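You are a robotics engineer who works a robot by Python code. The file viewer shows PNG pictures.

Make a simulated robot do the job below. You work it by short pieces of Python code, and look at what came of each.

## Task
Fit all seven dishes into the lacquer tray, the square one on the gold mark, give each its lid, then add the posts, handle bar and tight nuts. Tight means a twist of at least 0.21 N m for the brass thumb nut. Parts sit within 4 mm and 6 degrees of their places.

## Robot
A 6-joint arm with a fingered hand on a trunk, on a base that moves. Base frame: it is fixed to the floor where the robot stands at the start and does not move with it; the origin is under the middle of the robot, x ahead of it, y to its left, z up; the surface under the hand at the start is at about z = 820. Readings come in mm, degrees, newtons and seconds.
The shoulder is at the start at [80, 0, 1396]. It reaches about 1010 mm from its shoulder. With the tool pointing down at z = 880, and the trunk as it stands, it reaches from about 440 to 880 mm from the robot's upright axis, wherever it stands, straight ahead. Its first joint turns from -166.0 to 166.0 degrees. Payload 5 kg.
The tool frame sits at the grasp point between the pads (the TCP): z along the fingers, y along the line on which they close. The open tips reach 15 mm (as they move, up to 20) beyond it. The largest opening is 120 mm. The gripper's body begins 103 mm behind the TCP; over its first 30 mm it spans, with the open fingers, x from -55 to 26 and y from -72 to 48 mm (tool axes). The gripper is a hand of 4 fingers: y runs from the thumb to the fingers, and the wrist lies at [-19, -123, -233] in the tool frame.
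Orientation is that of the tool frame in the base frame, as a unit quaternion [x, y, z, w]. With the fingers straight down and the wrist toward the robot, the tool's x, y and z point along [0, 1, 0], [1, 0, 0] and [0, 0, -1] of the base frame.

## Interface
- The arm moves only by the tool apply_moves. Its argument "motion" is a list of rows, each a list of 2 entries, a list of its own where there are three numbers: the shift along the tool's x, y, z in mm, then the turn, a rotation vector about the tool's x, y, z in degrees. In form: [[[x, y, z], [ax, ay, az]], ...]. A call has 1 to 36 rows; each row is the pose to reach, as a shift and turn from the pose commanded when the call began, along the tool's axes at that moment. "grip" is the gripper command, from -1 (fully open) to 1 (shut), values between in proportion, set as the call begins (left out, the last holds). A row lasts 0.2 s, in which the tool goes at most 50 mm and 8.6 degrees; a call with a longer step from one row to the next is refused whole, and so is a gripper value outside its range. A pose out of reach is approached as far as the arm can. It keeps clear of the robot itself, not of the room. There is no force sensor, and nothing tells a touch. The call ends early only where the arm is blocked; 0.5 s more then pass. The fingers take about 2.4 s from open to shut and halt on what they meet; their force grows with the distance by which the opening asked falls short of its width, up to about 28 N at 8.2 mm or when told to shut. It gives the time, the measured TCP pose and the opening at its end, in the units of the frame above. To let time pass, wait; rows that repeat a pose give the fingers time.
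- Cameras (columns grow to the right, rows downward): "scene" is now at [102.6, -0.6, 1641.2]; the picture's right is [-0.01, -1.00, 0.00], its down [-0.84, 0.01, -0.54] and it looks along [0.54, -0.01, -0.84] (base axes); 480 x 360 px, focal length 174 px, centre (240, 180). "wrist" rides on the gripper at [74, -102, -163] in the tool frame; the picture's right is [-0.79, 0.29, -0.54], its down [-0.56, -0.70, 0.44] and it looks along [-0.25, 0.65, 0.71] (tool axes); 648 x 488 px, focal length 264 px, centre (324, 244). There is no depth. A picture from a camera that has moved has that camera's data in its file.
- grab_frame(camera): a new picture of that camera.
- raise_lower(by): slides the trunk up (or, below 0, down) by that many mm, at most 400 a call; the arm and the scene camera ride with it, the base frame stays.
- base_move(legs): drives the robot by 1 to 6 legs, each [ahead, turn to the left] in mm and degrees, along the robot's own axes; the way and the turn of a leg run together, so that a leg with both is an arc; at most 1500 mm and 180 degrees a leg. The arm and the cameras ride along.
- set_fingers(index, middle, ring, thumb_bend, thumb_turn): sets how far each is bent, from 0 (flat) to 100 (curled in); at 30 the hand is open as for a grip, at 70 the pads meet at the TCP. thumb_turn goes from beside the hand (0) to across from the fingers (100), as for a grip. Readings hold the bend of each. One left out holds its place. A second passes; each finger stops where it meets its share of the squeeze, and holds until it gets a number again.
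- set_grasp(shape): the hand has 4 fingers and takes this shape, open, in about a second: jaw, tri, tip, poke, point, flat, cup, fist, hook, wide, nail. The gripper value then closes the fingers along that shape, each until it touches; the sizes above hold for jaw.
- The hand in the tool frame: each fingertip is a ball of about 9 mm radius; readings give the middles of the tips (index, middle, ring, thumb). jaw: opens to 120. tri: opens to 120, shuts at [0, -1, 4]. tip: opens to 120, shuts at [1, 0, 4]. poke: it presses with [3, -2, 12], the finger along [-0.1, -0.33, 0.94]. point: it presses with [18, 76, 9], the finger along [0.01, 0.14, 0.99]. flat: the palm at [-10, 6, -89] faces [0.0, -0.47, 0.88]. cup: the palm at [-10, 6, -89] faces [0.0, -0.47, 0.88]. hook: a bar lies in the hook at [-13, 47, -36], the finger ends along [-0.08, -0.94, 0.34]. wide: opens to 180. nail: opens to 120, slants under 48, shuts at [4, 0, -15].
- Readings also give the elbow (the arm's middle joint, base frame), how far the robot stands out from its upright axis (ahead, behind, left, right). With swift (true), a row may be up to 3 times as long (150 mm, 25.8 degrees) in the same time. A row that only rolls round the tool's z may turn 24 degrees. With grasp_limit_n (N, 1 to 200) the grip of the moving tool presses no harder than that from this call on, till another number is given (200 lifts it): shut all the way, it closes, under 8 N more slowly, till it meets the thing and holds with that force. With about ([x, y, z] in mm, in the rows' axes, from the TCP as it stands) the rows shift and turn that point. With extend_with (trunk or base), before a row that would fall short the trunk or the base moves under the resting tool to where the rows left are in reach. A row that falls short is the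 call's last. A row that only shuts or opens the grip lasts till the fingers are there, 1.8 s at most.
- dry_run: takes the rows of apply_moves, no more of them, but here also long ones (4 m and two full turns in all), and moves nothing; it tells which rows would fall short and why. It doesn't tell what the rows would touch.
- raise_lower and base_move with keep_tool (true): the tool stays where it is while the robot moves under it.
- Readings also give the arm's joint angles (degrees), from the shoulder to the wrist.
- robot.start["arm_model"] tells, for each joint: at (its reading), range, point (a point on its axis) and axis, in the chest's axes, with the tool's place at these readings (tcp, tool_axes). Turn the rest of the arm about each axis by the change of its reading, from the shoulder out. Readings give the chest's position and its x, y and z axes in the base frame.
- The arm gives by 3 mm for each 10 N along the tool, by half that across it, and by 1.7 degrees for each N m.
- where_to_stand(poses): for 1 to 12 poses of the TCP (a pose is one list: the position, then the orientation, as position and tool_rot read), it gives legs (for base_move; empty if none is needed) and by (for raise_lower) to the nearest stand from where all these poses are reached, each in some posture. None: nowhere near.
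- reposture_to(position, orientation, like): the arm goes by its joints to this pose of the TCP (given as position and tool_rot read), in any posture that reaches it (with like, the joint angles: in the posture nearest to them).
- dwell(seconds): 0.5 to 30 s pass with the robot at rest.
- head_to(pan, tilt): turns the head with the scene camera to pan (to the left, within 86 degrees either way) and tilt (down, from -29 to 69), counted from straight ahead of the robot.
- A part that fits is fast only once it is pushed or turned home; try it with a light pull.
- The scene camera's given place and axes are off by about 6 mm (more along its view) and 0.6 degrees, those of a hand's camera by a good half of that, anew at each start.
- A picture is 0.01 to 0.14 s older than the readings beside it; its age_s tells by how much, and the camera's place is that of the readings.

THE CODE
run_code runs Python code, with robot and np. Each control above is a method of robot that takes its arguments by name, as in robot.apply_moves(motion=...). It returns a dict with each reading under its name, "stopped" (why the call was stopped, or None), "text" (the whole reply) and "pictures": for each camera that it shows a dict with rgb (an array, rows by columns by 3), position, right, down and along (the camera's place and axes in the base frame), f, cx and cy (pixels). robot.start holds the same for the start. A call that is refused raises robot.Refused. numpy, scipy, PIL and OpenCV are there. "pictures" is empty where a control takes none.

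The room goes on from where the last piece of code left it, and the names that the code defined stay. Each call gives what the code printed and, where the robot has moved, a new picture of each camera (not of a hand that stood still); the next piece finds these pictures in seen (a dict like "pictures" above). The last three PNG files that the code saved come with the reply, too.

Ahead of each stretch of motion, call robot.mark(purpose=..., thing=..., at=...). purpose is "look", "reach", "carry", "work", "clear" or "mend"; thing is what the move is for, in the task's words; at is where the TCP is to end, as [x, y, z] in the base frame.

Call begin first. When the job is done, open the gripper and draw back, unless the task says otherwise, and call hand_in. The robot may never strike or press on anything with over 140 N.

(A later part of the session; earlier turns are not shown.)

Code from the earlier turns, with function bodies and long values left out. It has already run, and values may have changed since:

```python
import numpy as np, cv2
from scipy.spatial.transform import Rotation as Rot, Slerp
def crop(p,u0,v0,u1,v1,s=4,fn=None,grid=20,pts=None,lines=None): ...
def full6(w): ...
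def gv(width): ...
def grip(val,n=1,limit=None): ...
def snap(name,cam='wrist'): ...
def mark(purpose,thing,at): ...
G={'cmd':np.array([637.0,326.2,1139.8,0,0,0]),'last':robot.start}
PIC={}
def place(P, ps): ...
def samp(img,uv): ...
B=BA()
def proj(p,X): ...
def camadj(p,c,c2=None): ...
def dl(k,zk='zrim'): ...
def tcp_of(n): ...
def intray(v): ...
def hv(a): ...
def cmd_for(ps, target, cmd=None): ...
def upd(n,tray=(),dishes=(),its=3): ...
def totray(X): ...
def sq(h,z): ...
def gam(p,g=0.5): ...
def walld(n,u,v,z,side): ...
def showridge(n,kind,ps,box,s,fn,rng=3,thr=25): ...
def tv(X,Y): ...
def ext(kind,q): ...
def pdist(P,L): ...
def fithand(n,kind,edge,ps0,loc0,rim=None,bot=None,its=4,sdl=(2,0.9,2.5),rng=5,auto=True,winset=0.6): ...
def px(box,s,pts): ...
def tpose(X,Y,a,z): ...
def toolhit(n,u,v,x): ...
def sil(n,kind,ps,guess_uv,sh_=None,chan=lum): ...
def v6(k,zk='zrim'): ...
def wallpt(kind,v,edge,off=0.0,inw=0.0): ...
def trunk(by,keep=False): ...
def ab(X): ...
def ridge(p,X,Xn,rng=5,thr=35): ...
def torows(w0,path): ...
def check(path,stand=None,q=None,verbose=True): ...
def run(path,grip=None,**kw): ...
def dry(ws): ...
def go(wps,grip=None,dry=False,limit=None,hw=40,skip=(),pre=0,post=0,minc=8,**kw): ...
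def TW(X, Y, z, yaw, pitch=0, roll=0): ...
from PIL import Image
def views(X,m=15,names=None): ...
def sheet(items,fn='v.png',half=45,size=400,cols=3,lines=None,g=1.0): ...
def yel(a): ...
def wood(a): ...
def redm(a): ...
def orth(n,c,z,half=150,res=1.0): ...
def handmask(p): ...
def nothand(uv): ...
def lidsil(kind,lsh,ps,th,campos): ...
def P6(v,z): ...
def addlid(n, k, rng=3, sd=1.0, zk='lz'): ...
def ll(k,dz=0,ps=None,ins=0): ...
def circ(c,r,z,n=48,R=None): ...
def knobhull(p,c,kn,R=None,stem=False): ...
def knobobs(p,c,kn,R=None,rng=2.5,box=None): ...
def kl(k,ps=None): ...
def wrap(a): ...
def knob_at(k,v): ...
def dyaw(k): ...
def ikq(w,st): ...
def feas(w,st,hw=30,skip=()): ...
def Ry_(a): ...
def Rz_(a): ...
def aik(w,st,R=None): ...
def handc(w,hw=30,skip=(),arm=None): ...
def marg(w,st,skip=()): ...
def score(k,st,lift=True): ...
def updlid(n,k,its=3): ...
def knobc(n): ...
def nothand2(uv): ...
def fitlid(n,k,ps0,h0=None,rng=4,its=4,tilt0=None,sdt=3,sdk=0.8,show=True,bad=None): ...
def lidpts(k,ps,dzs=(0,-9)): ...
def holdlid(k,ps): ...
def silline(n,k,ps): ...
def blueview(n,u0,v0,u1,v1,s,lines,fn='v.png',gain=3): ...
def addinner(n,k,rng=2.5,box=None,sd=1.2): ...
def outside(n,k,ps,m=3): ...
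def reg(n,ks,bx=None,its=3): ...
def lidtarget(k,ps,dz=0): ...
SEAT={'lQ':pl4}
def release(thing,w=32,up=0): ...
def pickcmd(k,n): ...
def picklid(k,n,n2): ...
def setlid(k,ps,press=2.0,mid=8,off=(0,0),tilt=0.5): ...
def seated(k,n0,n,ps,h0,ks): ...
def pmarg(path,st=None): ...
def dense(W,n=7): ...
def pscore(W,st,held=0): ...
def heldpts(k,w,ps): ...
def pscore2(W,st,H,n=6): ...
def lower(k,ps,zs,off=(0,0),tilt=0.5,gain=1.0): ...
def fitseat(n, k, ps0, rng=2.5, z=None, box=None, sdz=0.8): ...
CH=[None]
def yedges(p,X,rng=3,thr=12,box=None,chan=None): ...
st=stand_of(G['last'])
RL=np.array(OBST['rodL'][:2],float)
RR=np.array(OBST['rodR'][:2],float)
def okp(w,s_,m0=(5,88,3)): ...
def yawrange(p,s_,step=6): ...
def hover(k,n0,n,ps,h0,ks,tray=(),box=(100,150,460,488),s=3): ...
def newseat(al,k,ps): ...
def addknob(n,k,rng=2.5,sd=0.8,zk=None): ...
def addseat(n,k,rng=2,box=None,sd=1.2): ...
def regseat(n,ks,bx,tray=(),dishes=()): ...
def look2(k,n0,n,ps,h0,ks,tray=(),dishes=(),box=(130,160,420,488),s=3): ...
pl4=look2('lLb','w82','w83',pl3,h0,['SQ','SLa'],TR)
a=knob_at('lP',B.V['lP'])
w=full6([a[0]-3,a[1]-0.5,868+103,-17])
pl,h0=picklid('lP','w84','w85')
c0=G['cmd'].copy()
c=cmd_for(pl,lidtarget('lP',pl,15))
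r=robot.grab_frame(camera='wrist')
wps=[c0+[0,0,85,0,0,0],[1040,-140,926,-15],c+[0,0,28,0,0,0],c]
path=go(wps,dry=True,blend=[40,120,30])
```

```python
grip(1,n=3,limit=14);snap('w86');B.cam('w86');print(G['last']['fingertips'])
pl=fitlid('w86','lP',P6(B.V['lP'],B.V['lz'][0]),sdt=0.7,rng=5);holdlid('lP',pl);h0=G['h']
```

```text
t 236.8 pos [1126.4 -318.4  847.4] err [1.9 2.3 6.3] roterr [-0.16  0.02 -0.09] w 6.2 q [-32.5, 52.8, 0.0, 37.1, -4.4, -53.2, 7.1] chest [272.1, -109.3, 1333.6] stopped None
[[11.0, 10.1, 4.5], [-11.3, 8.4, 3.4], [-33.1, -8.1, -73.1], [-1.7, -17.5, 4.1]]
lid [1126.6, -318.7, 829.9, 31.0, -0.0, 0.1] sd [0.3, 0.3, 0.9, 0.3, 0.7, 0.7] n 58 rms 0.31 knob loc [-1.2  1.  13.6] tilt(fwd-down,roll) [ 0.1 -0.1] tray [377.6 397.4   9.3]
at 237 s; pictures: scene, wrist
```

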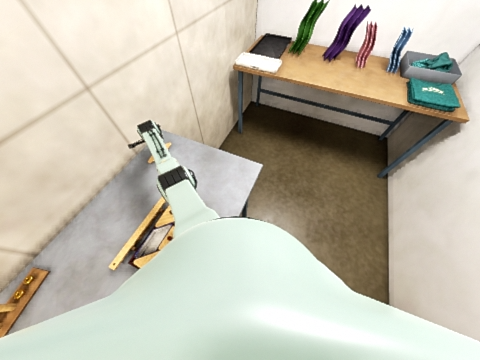

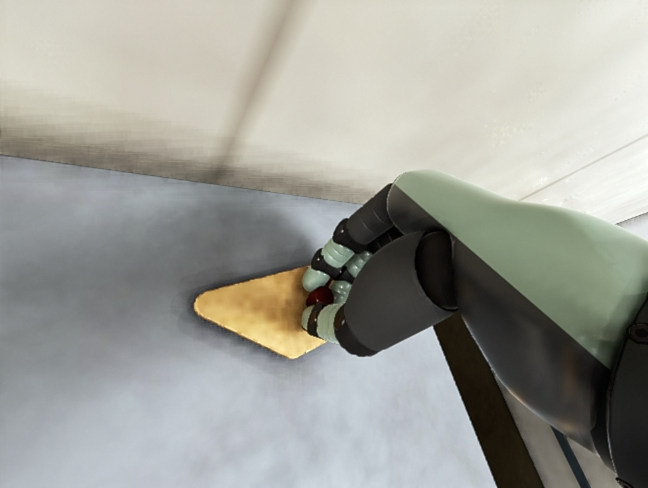

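```python
c0=G['cmd'].copy();c=cmd_for(pl,lidtarget('lP',pl,14));c[4:]=0;c[2]+=1.5;print(c)
wps=[c0+[0,0,85,0,0,0],[1040,-135,926,-15],c+[0,0,26,0,0,0],c]
mark('carry','parallelogram lid',[695,-50,886])
go(wps,blend=[40,120,30],minc=20)
CH[0]=lambda a:1.2*a[...,0]-0.85*a[...,2]
pl2=look2('lP','w86','w87',pl,h0,['SLb','SLa','SQ','SM'],[(0,3,0.03,0.35)],box=(130,160,460,430),s=3)
crop(B.cam('w87'),130,160,460,430,3.5,'v.png',lines=[silline('w87','lP',pl2),dl('PA','ztr'),sq(139,853.5)]+[ll(k,0,P6(B.V[k],B.V['lzs'][0])) for k in ['SLb','SM','Ss1']])
for k in ['SQ','Ss1','Ss2','SM','SLa','SLb','PA']: print(k,intray(B.V[k]).round(1))
```

```text
[694.01784669 -52.11215785 894.84690996 -26.03327239   0.
   0.        ]
rows 18 ik err 0.0 qmin [ -75.   -4.    0.   39.  -32. -111.    6.] qmax [-32.  52.   0. 138.  -4. -55.  40.] maxstep 9.9
clear {'rodL': (68, 'arm', 17), 'rodR': (43, 'arm', 4)} every row is in reach
t 240.8 pos [696.6 -47.3 900.5] err [2.6 4.8 5.7] roterr [-0.1  -0.06 -0.21] w 4.4 q [-75.9, -2.5, 0.0, 136.3, -32.8, -108.9, 40.4] chest [272.3, -109.3, 1333.6] stopped None
{'w87:kSQ': (23, 0.13), 'w87:e03_0.03': (9, 0.16), 'w87:SLb': (36, 0.33), 'w87:SLa': (26, 0.62), 'w87:SQ': (40, 0.16)}
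noise [-0.29  0.31 -0.09 -0.05 -0.02 -0.02] tcp [697.3 -46.2 900.6] err [3.3 5.9 5.7]
lid [697.7, -44.8, 883.2, 24.5, -0.7, 1.0] sd [0.2, 0.4, 0.6, 0.6, 1.9, 1.7] n 59 rms 0.4 knob loc [-0.   0.3 13.5] tilt(fwd-down,roll) [ 0.6 -1.1] tray [-35.3  99.8   2.9]
target [696.4 -50.5 868.1  22. ] off [ 1.3  5.7 15.1  2.5]
SQ [ 66.7   1.6 -45.6]
Ss1 [-1.000e-01  4.110e+01 -1.804e+02]
Ss2 [109.3 -65.6  91.4]
SM [ 88.2  88.  -45.2]
SLa [ -0.2 -86.7  -0. ]
SLb [-88.   -1.  -89.9]
PA [-30.5  96.5   0.3]
at 241 s; pictures: scene, wrist, v.png
```

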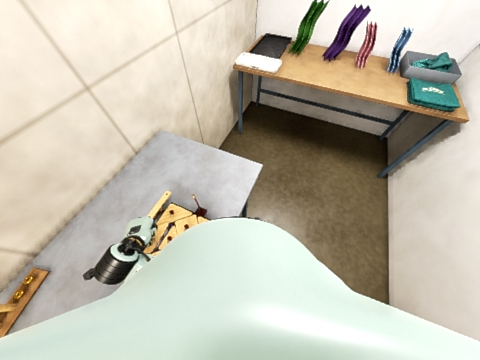

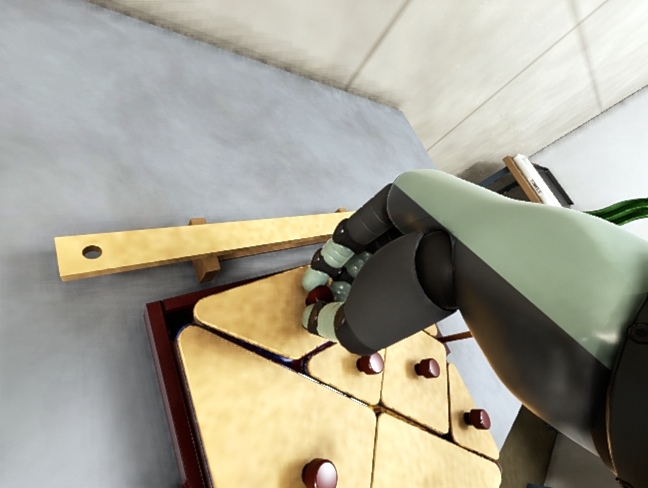

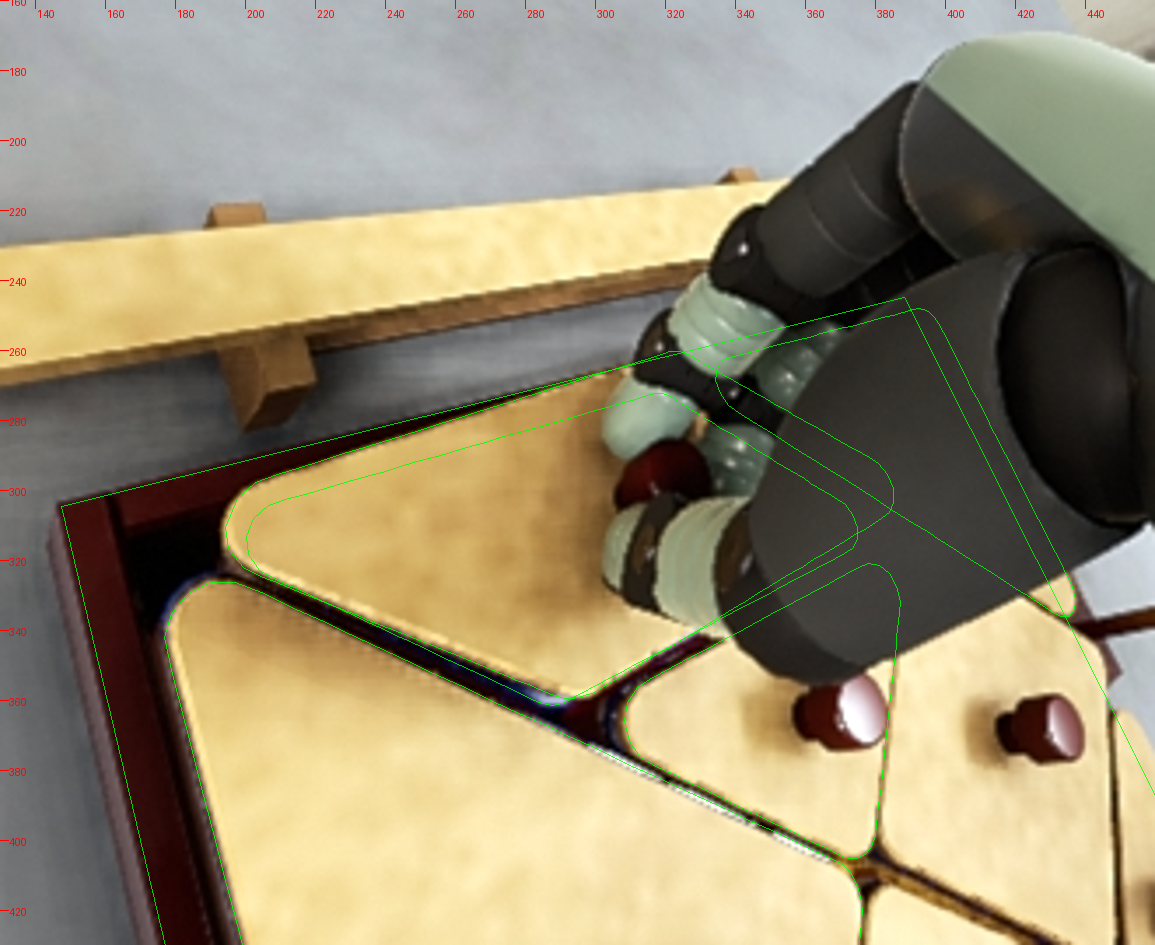

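```python
lower('lP',pl2,[13,9,6.5],off=(-0.3,0.2),tilt=0.5)
pl3=look2('lP','w87','w88',pl2,h0,['SLb','SLa','SQ'],[(0,3,0.03,0.35)],box=(160,220,420,420),s=4)
```

```text
every row is in reach {'rodL': (64, 'fore', 2)} [ 6.924e+02 -5.740e+01  8.861e+02 -2.860e+01  3.000e-01  6.000e-01]
t 241.7 pos [695.3 -52.8 890.4] err [2.9 4.6 4.3] roterr [-0.12  0.14 -0.34] w 4.4 q [-75.7, -3.8, 0.0, 135.6, -33.4, -107.8, 43.5] chest [272.3, -109.3, 1333.6] stopped None
{'w88:kSLb': (12, 0.78), 'w88:kSQ': (23, 0.27), 'w88:e03_0.03': (9, 0.32), 'w88:SLb': (24, 0.59), 'w88:SLa': (32, 0.73), 'w88:SQ': (34, 0.14)}
noise [-0.19  0.11  0.25  0.04  0.17  0.01] tcp [695.  -52.2 890.3] err [2.6 5.2 4.2]
lid [695.7, -50.7, 873.2, 22.1, -0.3, 1.9] sd [0.2, 0.4, 0.8, 0.5, 1.8, 1.8] n 58 rms 0.25 knob loc [-0.8  0.3 13.2] tilt(fwd-down,roll) [ 1.5 -1.2] tray [-30.5  95.7   0.4]
target [696.4 -50.5 868.1  22. ] off [-0.7 -0.2  5.1  0.1]
at 242 s; pictures: scene, wrist, v.png
```

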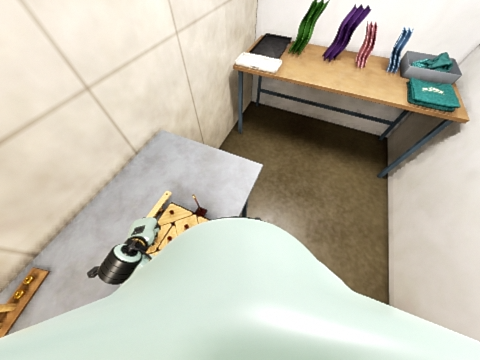

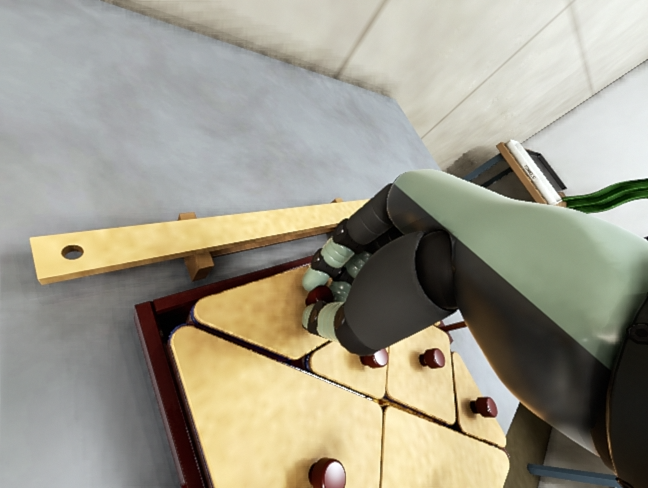

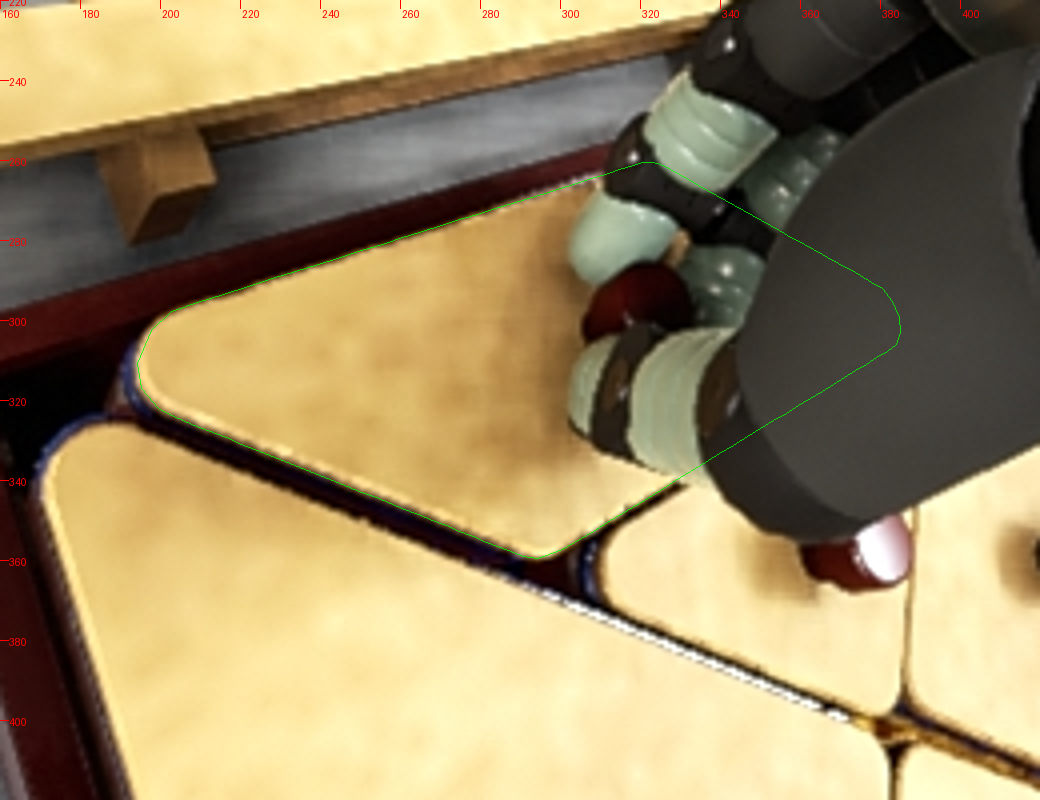

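```python
mark('work','parallelogram lid',[695,-52,885])
lower('lP',pl3,[2.5,-2.5],off=(-0.3,0.2),tilt=0.3)
pl4=look2('lP','w88','w89',pl3,h0,['SLb','SLa','SQ'],[(0,3,0.03,0.35)],box=(160,220,420,420),s=4)
```

```text
every row is in reach {'rodL': (59, 'fore', 1)} [ 6.930e+02 -5.680e+01  8.785e+02 -2.870e+01  8.000e-01  9.000e-01]
t 242.4 pos [693.9 -51.8 884.4] err [0.9 5.  5.9] roterr [-0.09 -0.16 -0.15] w 4.3 q [-76.1, -4.8, 0.0, 135.2, -33.6, -106.1, 44.8] chest [271.6, -109.5, 1333.7] stopped None
{'w89:kSQ': (23, 0.18), 'w89:e03_0.03': (9, 0.39), 'w89:kSLb': (12, 0.88), 'w89:SLb': (25, 0.78), 'w89:SLa': (32, 0.69), 'w89:SQ': (34, 0.13)}
noise [-0.21  1.13  0.07 -0.07  0.15 -0.02] tcp [694.8 -51.7 885.3] err [1.8 5.1 6.8]
lid [695.8, -50.4, 868.4, 21.5, 0.0, 2.3] sd [0.2, 0.4, 0.8, 0.6, 1.9, 1.6] n 58 rms 0.27 knob loc [-0.6  1.2 13.2] tilt(fwd-down,roll) [ 2.  -1.1] tray [-30.8  95.9  -0.1]
target [696.4 -50.5 868.1  22. ] off [-0.6  0.1  0.3 -0.4]
at 242 s; pictures: scene, wrist, v.png
```

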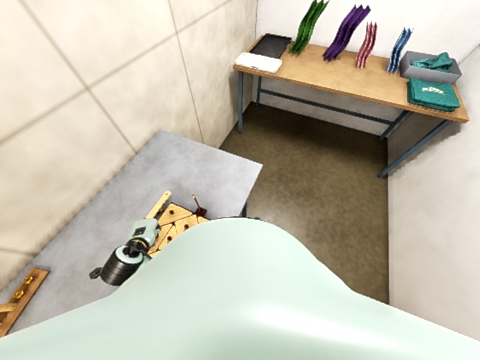

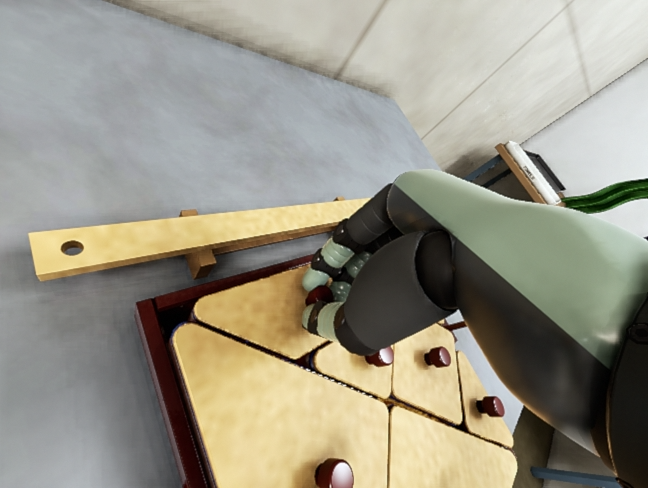

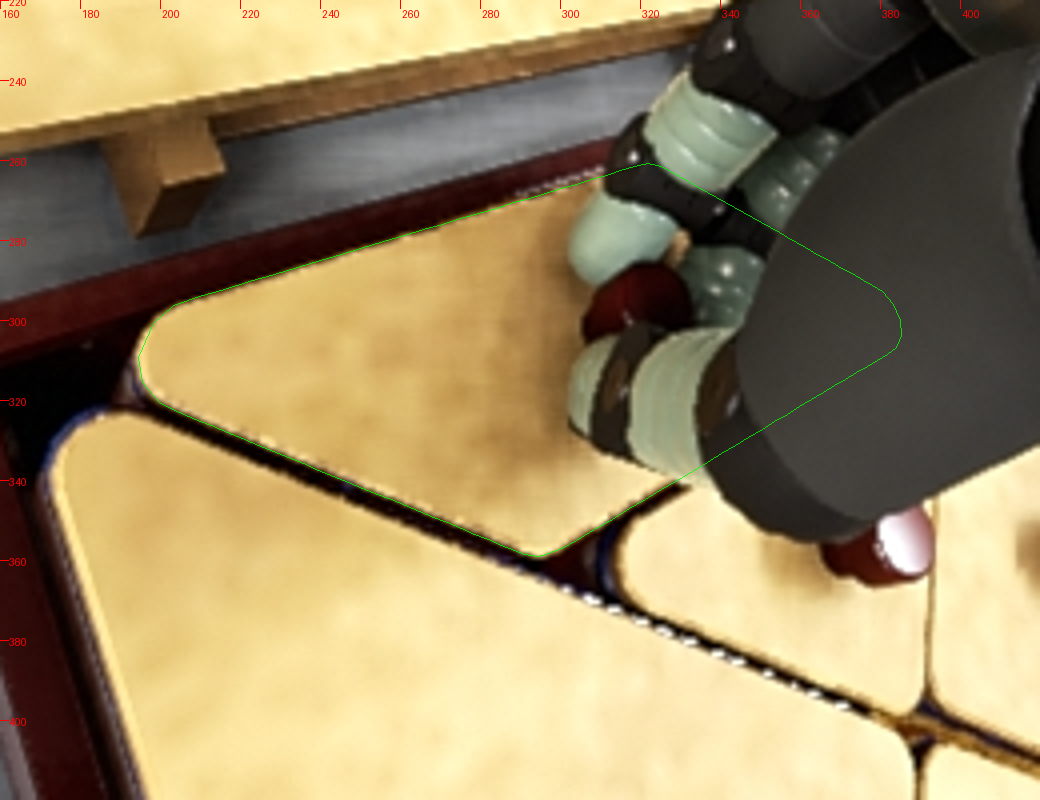

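```python
SEAT['lP']=pl4;newseat('SP','lP',pl4)
release('parallelogram lid',30)
for nm,X in (('post1top',[822,462,968]),('post2top',[853,423,968]),('post2bot',[853,423,835]),('nut',[876,392,842]),('rodL',[*RL,990]),('rodR',[*RR,990])):
    print(nm,[(v[0],v[1],v[3]) for v in views(X) if nothand(v[2])][:12])
```

```text
t 244.7 pos [695.4 -52.5 884.1] err [2.4 4.3 5.6] roterr [-0.09 -0.16 -0.4 ] w 27.9 q [-76.0, -4.8, 0.0, 135.1, -33.6, -106.0, 44.8] chest [272.0, -109.6, 1333.7] stopped None
post1top [(215, 'w3', 8), (217, 'w2', 8), (412, 'w0', 49), (494, 'w28', 13), (614, 'w61', 6), (628, 'w62', 6), (633, 'w63', 6), (635, 'w64', 5), (635, 'w65', 5)]
post2top [(442, 'w0', 46), (490, 'w28', 14), (609, 'w61', 7), (620, 'w62', 6), (626, 'w63', 6), (627, 'w64', 5), (627, 'w65', 6)]
post2bot [(216, 'w55', 40), (228, 'w36', 34), (228, 'w54', 44), (253, 'w35', 38), (372, 'w48', 31), (485, 'w29', 22), (491, 'w26', 17), (491, 'w27', 17), (517, 'w25', 20), (537, 'w0', 56), (601, 'w28', 24), (704, 'w61', 16)]
nut [(162, 'w43', 56), (236, 'w36', 34), (237, 'w55', 36), (249, 'w54', 40), (261, 'w35', 39), (385, 'w48', 31), (477, 'w29', 22), (484, 'w26', 17), (484, 'w27', 17), (511, 'w25', 20), (555, 'w0', 53), (591, 'w28', 24)]
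rodL [(109, 'w83', 27), (114, 'w82', 30), (116, 'w81', 38), (150, 'w25', 28), (205, 'w28', 36), (230, 'w18', 3), (258, 'w17', 9)]
rodR [(196, 'w52', 15), (196, 'w53', 15), (212, 'w20', 2), (226, 'w78', 11), (232, 'w77', 13), (235, 'w19', 12), (235, 'w76', 15), (488, 'w0', 25)]
at 245 s; pictures: scene, wrist
```

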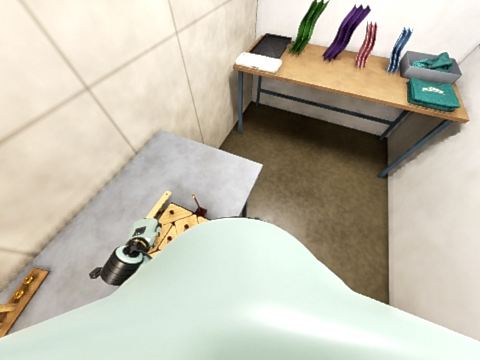

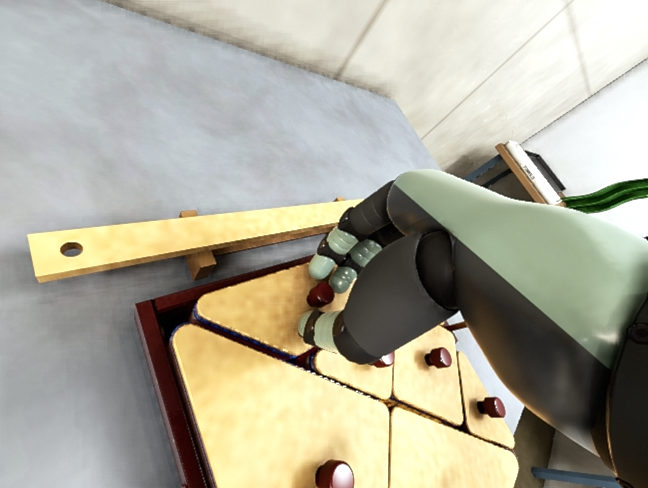

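```python
snap('w90');regseat('w90',['SLb','SLa','SQ'],None,[(0,3,0.03,0.35)])
q=fitseat('w90','lP',pl4*[1,1,1,1,0,0],sdz=3,rng=3.5,box=nothand)
p=dict(B.cam('w90'));p['rgb']=(255*(p['rgb']/255.)**0.7).astype(np.uint8)
crop(p,170,240,370,400,6,'v.png',grid=10,lines=[ll('lP',0,q),dl('PA','ztr')]+kl('lP',q)[:1])
```

```text
{'w90:kSQ': (23, 0.19), 'w90:e03_0.03': (9, 0.21), 'w90:SLb': (36, 0.53), 'w90:SLa': (32, 0.76), 'w90:SQ': (34, 0.14)}
noise [ 0.61 -0.31  0.04 -0.03  0.08  0.  ] tcp [695.5 -52.  884.9] err [2.5 4.8 6.5]
lP tray [-28.2  98.2   0.1] z 868.3 tilt [-0.6  0.8] n 53 0 rms 0.22
at 245 s; pictures: v.png
```

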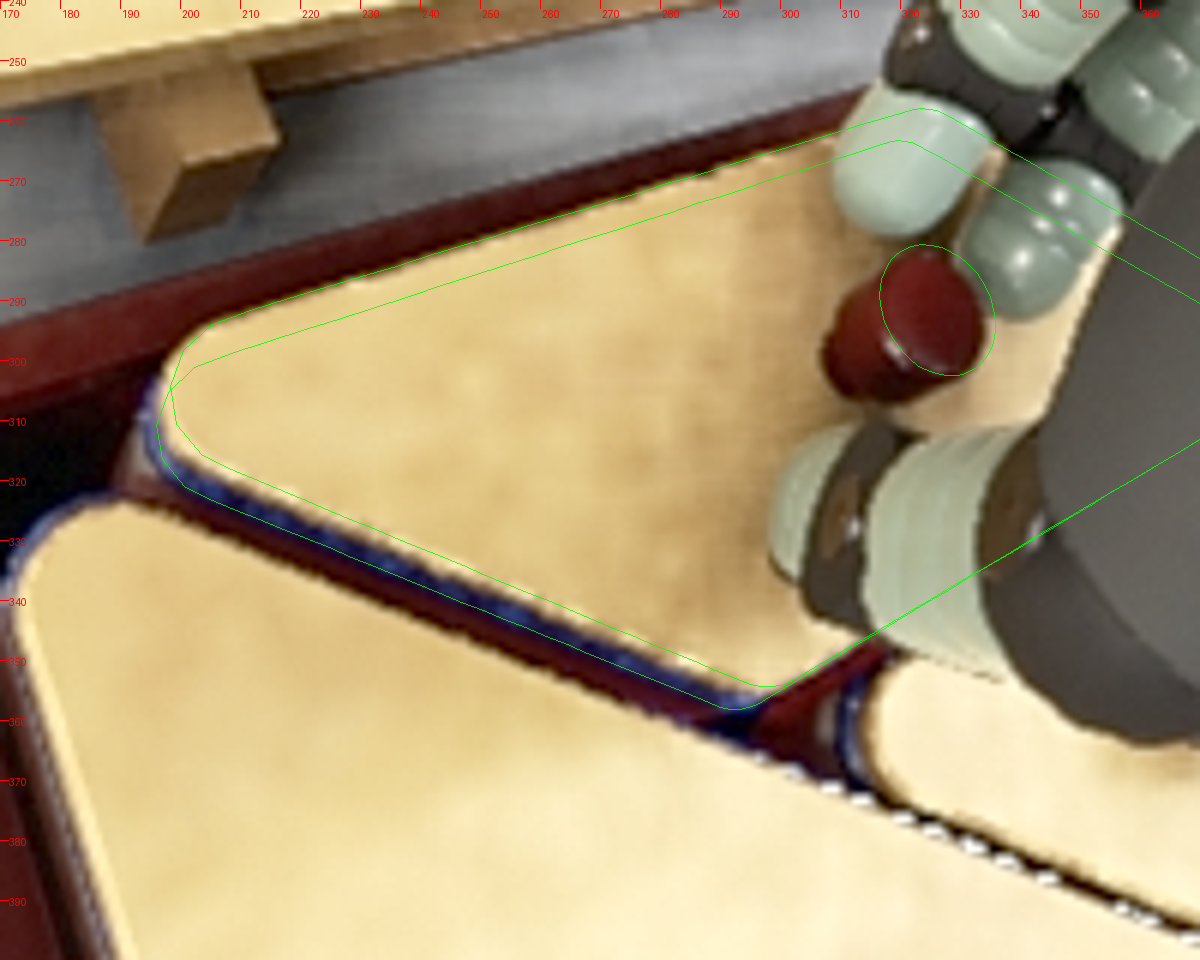

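```python
pt,Rt=tcp_of('w90');kc=place([[0,0,14]],q)[0];print('knob in tool',(Rt.T@(kc-pt)).round(1),G['last']['fingertips'])
f=np.array(G['last']['fingertips'])[:2]
want=tpose(-32.4,96.9,0,kc[2])[:3]
mid=f.mean(0);half=abs(f[0,0]-f[1,0])/2;dy=np.sqrt(17.2**2-half**2)
ktool=np.r_[mid[0],mid[1]-dy,0];d=(want-Rt@ktool-pt)[:2];print(dy,d,np.linalg.norm(d))
```

```text
knob in tool [1.9 2.9 2.7] [[11.1, 24.2, 3.8], [-11.0, 22.6, 3.8], [-32.9, -7.4, -66.1], [-1.0, -24.6, 2.6]]
13.180952165909712 [-8.3669145   8.44487589] 11.887858809120019
at 245 s; pictures: none, as the robot has not moved
```

```python
mark('mend','parallelogram lid',[687,-44,885])
c=G['cmd'].copy();d=np.array([-8.0,8.0,0,0,0,0])
run(np.array([c+d*0.45,c+d*0.75,c+d]))
snap('w91');regseat('w91',['SLb','SLa','SQ'],None,[(0,3,0.03,0.35)])
q=fitseat('w91','lP',np.r_[tpose(-32,97,0,868.1),0,0],sdz=3,rng=3.5,box=nothand)
p=dict(B.cam('w91'));p['rgb']=(255*(p['rgb']/255.)**0.7).astype(np.uint8)
crop(p,170,230,370,390,6,'v.png',grid=10,lines=[ll('lP',0,q)]+kl('lP',q)[:1])
```

```text
t 245.8 pos [687.7 -44.7 885.8] err [2.7 4.1 7.3] roterr [-0.05 -0.   -0.4 ] w 32.2 q [-78.0, -5.0, 0.0, 135.4, -34.4, -106.9, 46.0] chest [272.0, -109.6, 1333.6] stopped None
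{'w91:kSLb': (23, 0.83), 'w91:kSQ': (23, 0.21), 'w91:e03_0.03': (9, 0.27), 'w91:SLb': (39, 0.66), 'w91:SLa': (33, 0.53), 'w91:SQ': (30, 0.12)}
noise [-0.44  0.18 -0.33  0.05  0.15  0.  ] tcp [688.4 -44.5 885.2] err [3.4 4.3 6.8]
lP tray [-28.5  98.6   0.2] z 865.7 tilt [-0.7  0.4] n 48 0 rms 0.44
at 246 s; pictures: scene, wrist, v.png
```

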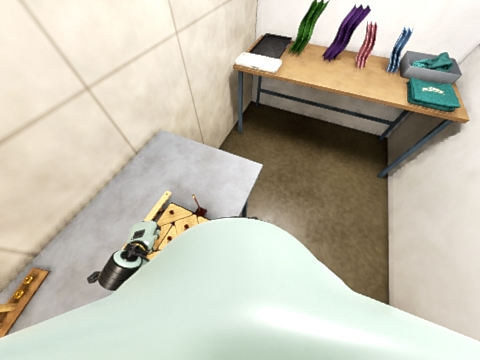

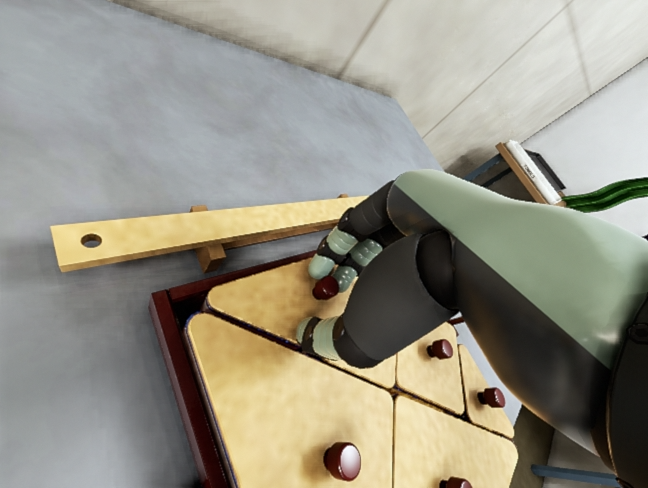

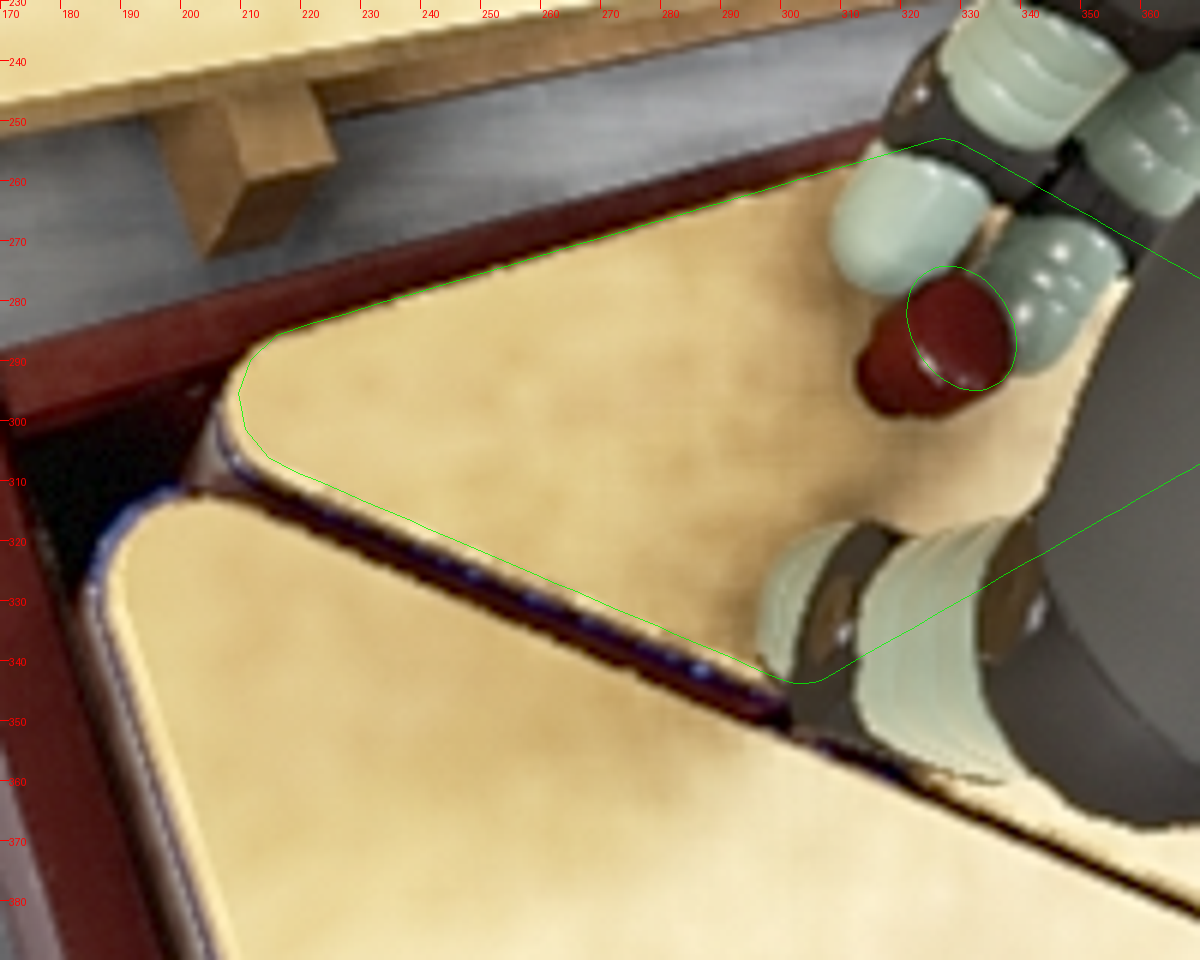

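```python
q=fitseat('w91','lP',np.r_[tpose(-29.5,97.5,0,868.0),0,0],sdz=0.15,rng=3,box=nothand,z=868.0)
pt,Rt=tcp_of('w91');kc=place([[0,0,14]],q)[0];print('knob in tool',(Rt.T@(kc-pt)).round(1),G['last']['fingertips'])
d2=(want-kc)[:2];print(d2)
c=G['cmd'].copy();d=np.r_[d2*1.05,0,0,0,0]
run(np.array([c+d*0.6,c+d]))
snap('w92');regseat('w92',['SLb','SLa','SQ'],None,[(0,3,0.03,0.35)])
q=fitseat('w92','lP',np.r_[tpose(-32,97,0,868.0),0,0],sdz=0.15,rng=3,box=nothand,z=868.0)
p=dict(B.cam('w92'));p['rgb']=(255*(p['rgb']/255.)**0.7).astype(np.uint8)
crop(p,170,230,370,390,6,'v.png',grid=10,lines=[ll('lP',0,q)]+kl('lP',q)[:1])
```

```text
lP tray [-29.1  97.9   0.2] z 868.0 tilt [-0.6  0.6] n 47 0 rms 0.3
knob in tool [-0.9 11.9  3.4] [[11.3, 24.4, 4.6], [-11.4, 24.2, 5.8], [-33.7, -8.3, -65.6], [-0.5, -28.3, 4.2]]
[-2.32087745  2.52007678]
t 246.7 pos [683.2 -43.  885.4] err [0.6 3.2 6.9] roterr [ 0.07 -0.2  -0.4 ] w 29.3 q [-78.8, -5.3, 0.0, 135.7, -34.8, -107.3, 46.6] chest [272.0, -109.8, 1333.7] stopped None
{'w92:kSLb': (23, 0.79), 'w92:kSQ': (23, 0.24), 'w92:e03_0.03': (9, 0.24), 'w92:SLb': (38, 0.67), 'w92:SLa': (33, 0.42), 'w92:SQ': (29, 0.15)}
noise [-0.65 -0.15 -0.09  0.08  0.12  0.05] tcp [684.6 -42.4 885.6] err [2.1 3.8 7.1]
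lP tray [-31.1  96.7  -0.5] z 868.0 tilt [-0.7  0.5] n 48 0 rms 0.29
at 247 s; pictures: scene, wrist, v.png
```

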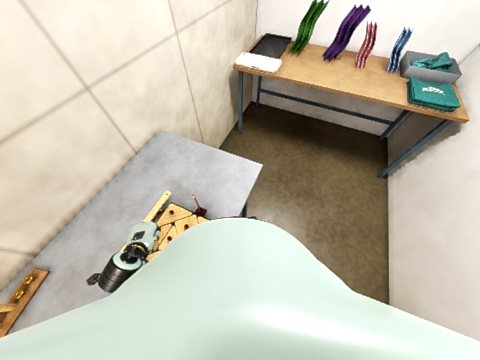

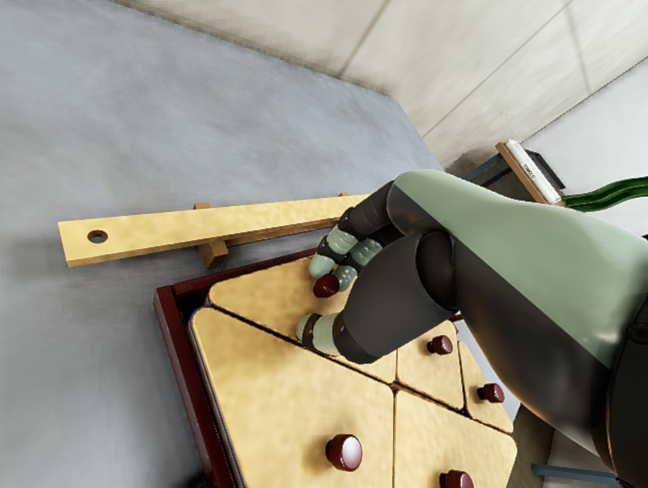

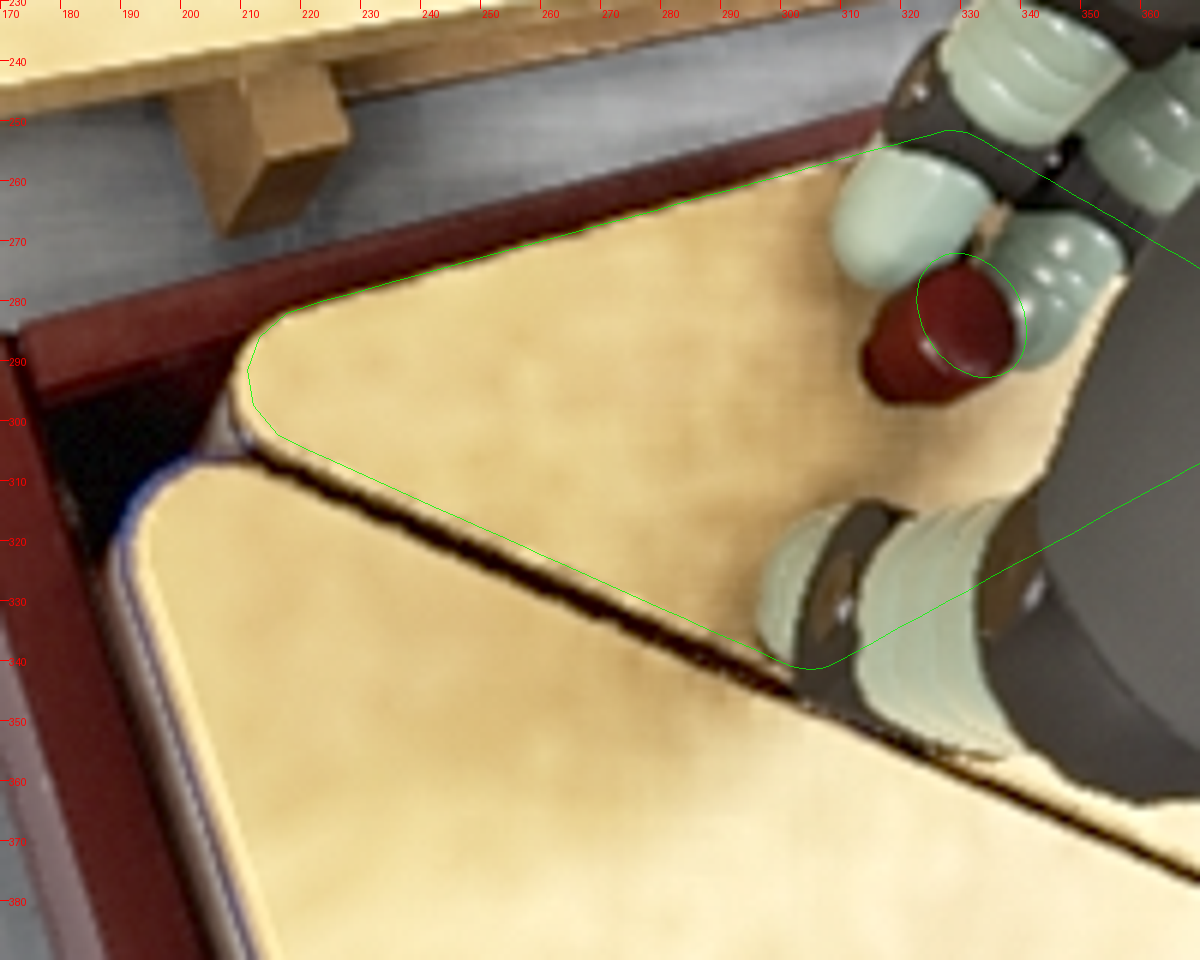

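```python
B.V['SP']=q[[0,1,3]].copy();B.pri['SP']=(q[[0,1,3]].copy(),np.array([2.,2,2]))
sheet([('w0',[838,442,950],70),('w3',[822,462,945],45),('w28',[850,420,900],110),('w55',[838,442,850],55),('w55',[888,375,842],40),('w43',[876,392,842],28),('w83',[*RL,980],20),('w52',[*RR,980],20),('w83',[*RL,843],35)],size=500,g=0.8)
```

```text
at 247 s; pictures: v.png
```

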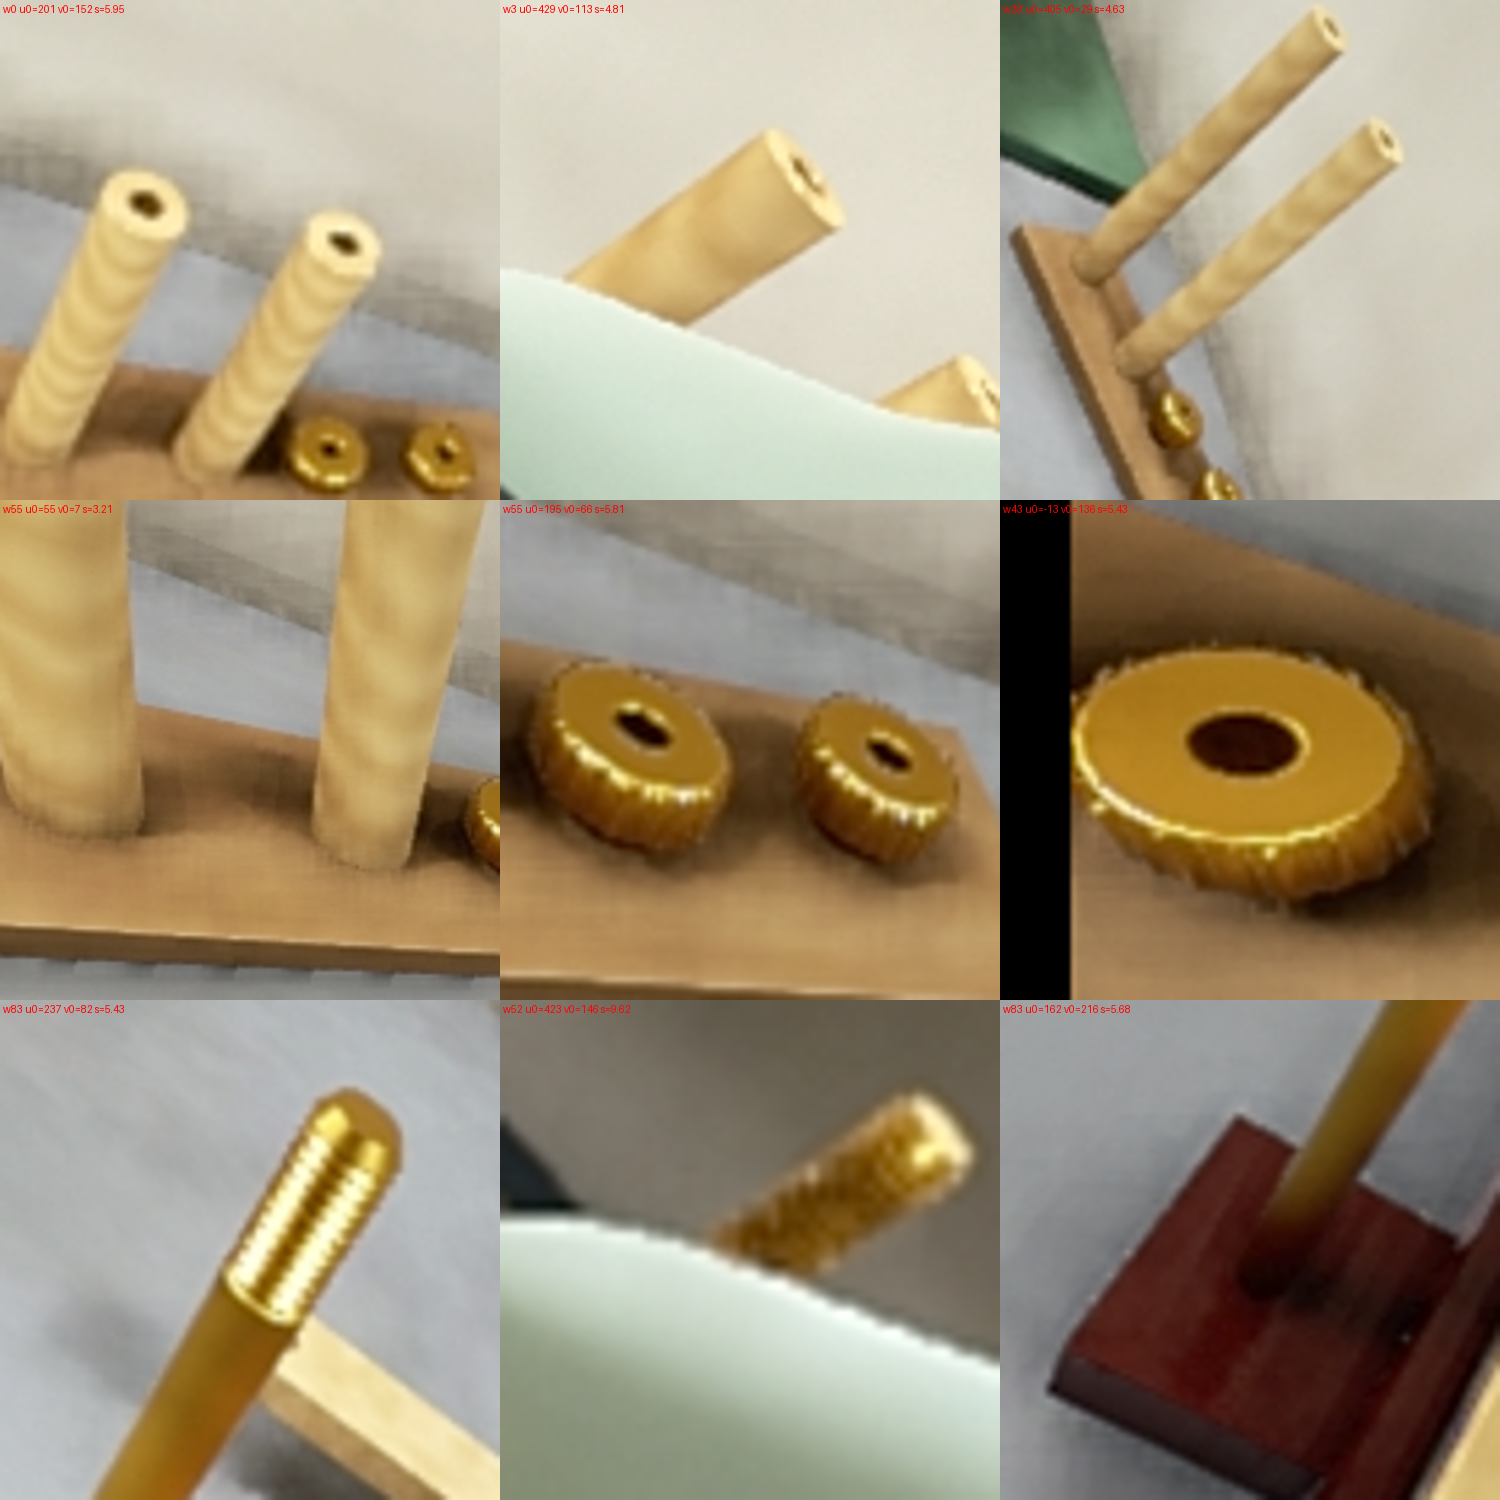

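```python
def cedges(p,X,T,rng=2.5,thr=15,box=None):
    I=p['rgb'].astype(float);uv=proj(p,X);t=proj(p,X+0.01*T)-uv;t/=np.linalg.norm(t,axis=1)[:,None];n=np.c_[t[:,1],-t[:,0]]
    out=[];s=np.arange(-rng-1,rng+1.01,0.25);dep=(X-p['position'])@p['along']
    for i in range(len(X)):
        if dep[i]<30 or not(2<uv[i,0]<646 and 2<uv[i,1]<486) or (box is not None and not box(uv[i])): continue
        pr=np.array([np.mean([samp(I[...,ch],uv[i]+s[:,None]*n[i]+k*t[i]) for k in(-1,0,1)],0) for ch in range(3)])
        if np.isnan(pr).any(): continue
        g=np.linalg.norm(pr[:,4:]-pr[:,:-4],axis=0);k=np.argmax(g)
        if g[k]<thr or k<2 or k>len(g)-3: continue
        a,b=max(0,k-4),min(len(g),k+5);w=np.clip(g[a:b]-0.5*g[k],0,None)
        out.append((i,uv[i]+n[i]*(w@s[2:-2][a:b]/w.sum()),n[i]))
    return tuple(np.array(z) for z in zip(*out)) if len(out)>2 else None
def cylsil(cp,c0,c1,r,parts='stb',ns=14,na=9,t0=0.04,t1=0.96):
    c0=np.array(c0,float);c1=np.array(c1,float);ax=(c1-c0)/np.linalg.norm(c1-c0);v=cp-c0;v-=ax*(v@ax);D=np.linalg.norm(v);e1=v/D;e2=np.cross(ax,e1);a0=np.arccos(min(0.99,r/D))
    X=[];T=[]
    if 's' in parts:
        for sg in (1,-1):
            o=r*(np.cos(a0)*e1+sg*np.sin(a0)*e2)
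            for t in np.linspace(t0,t1,ns): X.append(c0+(c1-c0)*t+o);T.append(ax)
    for key,c,A in (('t',c1,np.linspace(a0+0.15,2*np.pi-a0-0.15,na)),('b',c0,np.linspace(-a0+0.15,a0-0.15,na)),('n',c1,np.linspace(-a0+0.3,a0-0.3,na))):
        if key in parts:
            for a in A: X.append(c+r*(np.cos(a)*e1+np.sin(a)*e2));T.append(-np.sin(a)*e1+np.cos(a)*e2)
    return np.array(X),np.array(T)
def addcyl(n,name,keys,geo,parts='stb',rng=3,thr=15,sd=1.0,box=nothand,**kw):
    P=PIC[n];p=B.cam(n);X,T=cylsil(p['position'],*geo(*[B.V[k] for k in keys]),parts,**kw);o=cedges(p,X,T,rng,thr,box);B.blocks.pop(n+':'+name,None)
    if o is None: return
    def f(c,c2,*v):
        cc=camadj(P,c,c2);return ((proj(cc,cylsil(cc['position'],*geo(*v),parts,**kw)[0][o[0]])-o[1])*o[2]).sum(1)/sd
    B.add(n+':'+name,B.camkeys(n)+keys,f)
def cyll(n,c0,c1,r):
    X=cylsil(B.cam(n)['position'],c0,c1,r,'s',ns=2,t0=0,t1=1)[0];ax=(np.array(c1)-c0);ax=ax/np.linalg.norm(ax);R=Rot.align_vectors([ax],[[0,0,1]])[0].as_matrix()
    return [X[:2],X[2:],circ(c0,r,0,R=R),circ(c1,r,0,R=R)]
print([k for k in B.V if not k.startswith('n_')])
print({k:B.V[k].round(1) for k in B.V if 'rod' in k.lower() or 'ear' in k.lower()})
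B.var('p1',[822,462],[8,8]);B.var('p2',[853,423],[8,8]);B.var('pg',[11,832,968],[3,8,8])
B.var('n1',[876,392],[8,8]);B.var('n2',[901,358],[8,8]);B.var('ng',[14,834,845],[3,8,8])
pgeo=lambda v,g:([*v,g[1]],[*v,g[2]],g[0])
sheet([(n,X,h,cyll(n,*pgeo(B.V['p1'],B.V['pg']))+cyll(n,*pgeo(B.V['p2'],B.V['pg']))+cyll(n,*pgeo(B.V['n1'],B.V['ng']))+cyll(n,*pgeo(B.V['n2'],B.V['ng']))) for n,X,h in [('w0',[838,442,950],70),('w3',[822,462,945],45),('w28',[850,420,900],110),('w55',[838,442,850],55),('w55',[888,375,842],40),('w43',[886,378,842],48)]],size=500,g=0.8)
```

```text
['cal_wrist', 'cal_scene', 'sh', 'zrim', 'Q0', 'M0', 'P0', 'L2', 'L1', 's1', 's2', 'tray', 'tg', 'Q1', 'ztr', 'Q2', 'M1', 'Q3', 'sA', 'M2', 'Q4', 'M3', 'M4', 'LA', 'sB', 'LB', 'LA2', 'sC', 'LB2', 'Q5', 'sD', 'lQ', 'ls1', 'ls2', 'lM', 'lLa', 'lLb', 'lP', 'lsh', 'lz', 'kn', 'klQ', 'kls1', 'kls2', 'klM', 'klLa', 'klLb', 'klP', 'PA', 'rr', 'lzs', 'SQ', 'kSQ', 'Ss1', 'kSs1', 'Ss2', 'kSs2', 'SM', 'kSM', 'SLa', 'kSLa', 'SLb', 'kSLb', 'SP', 'kSP']
{}
at 247 s; pictures: v.png
```

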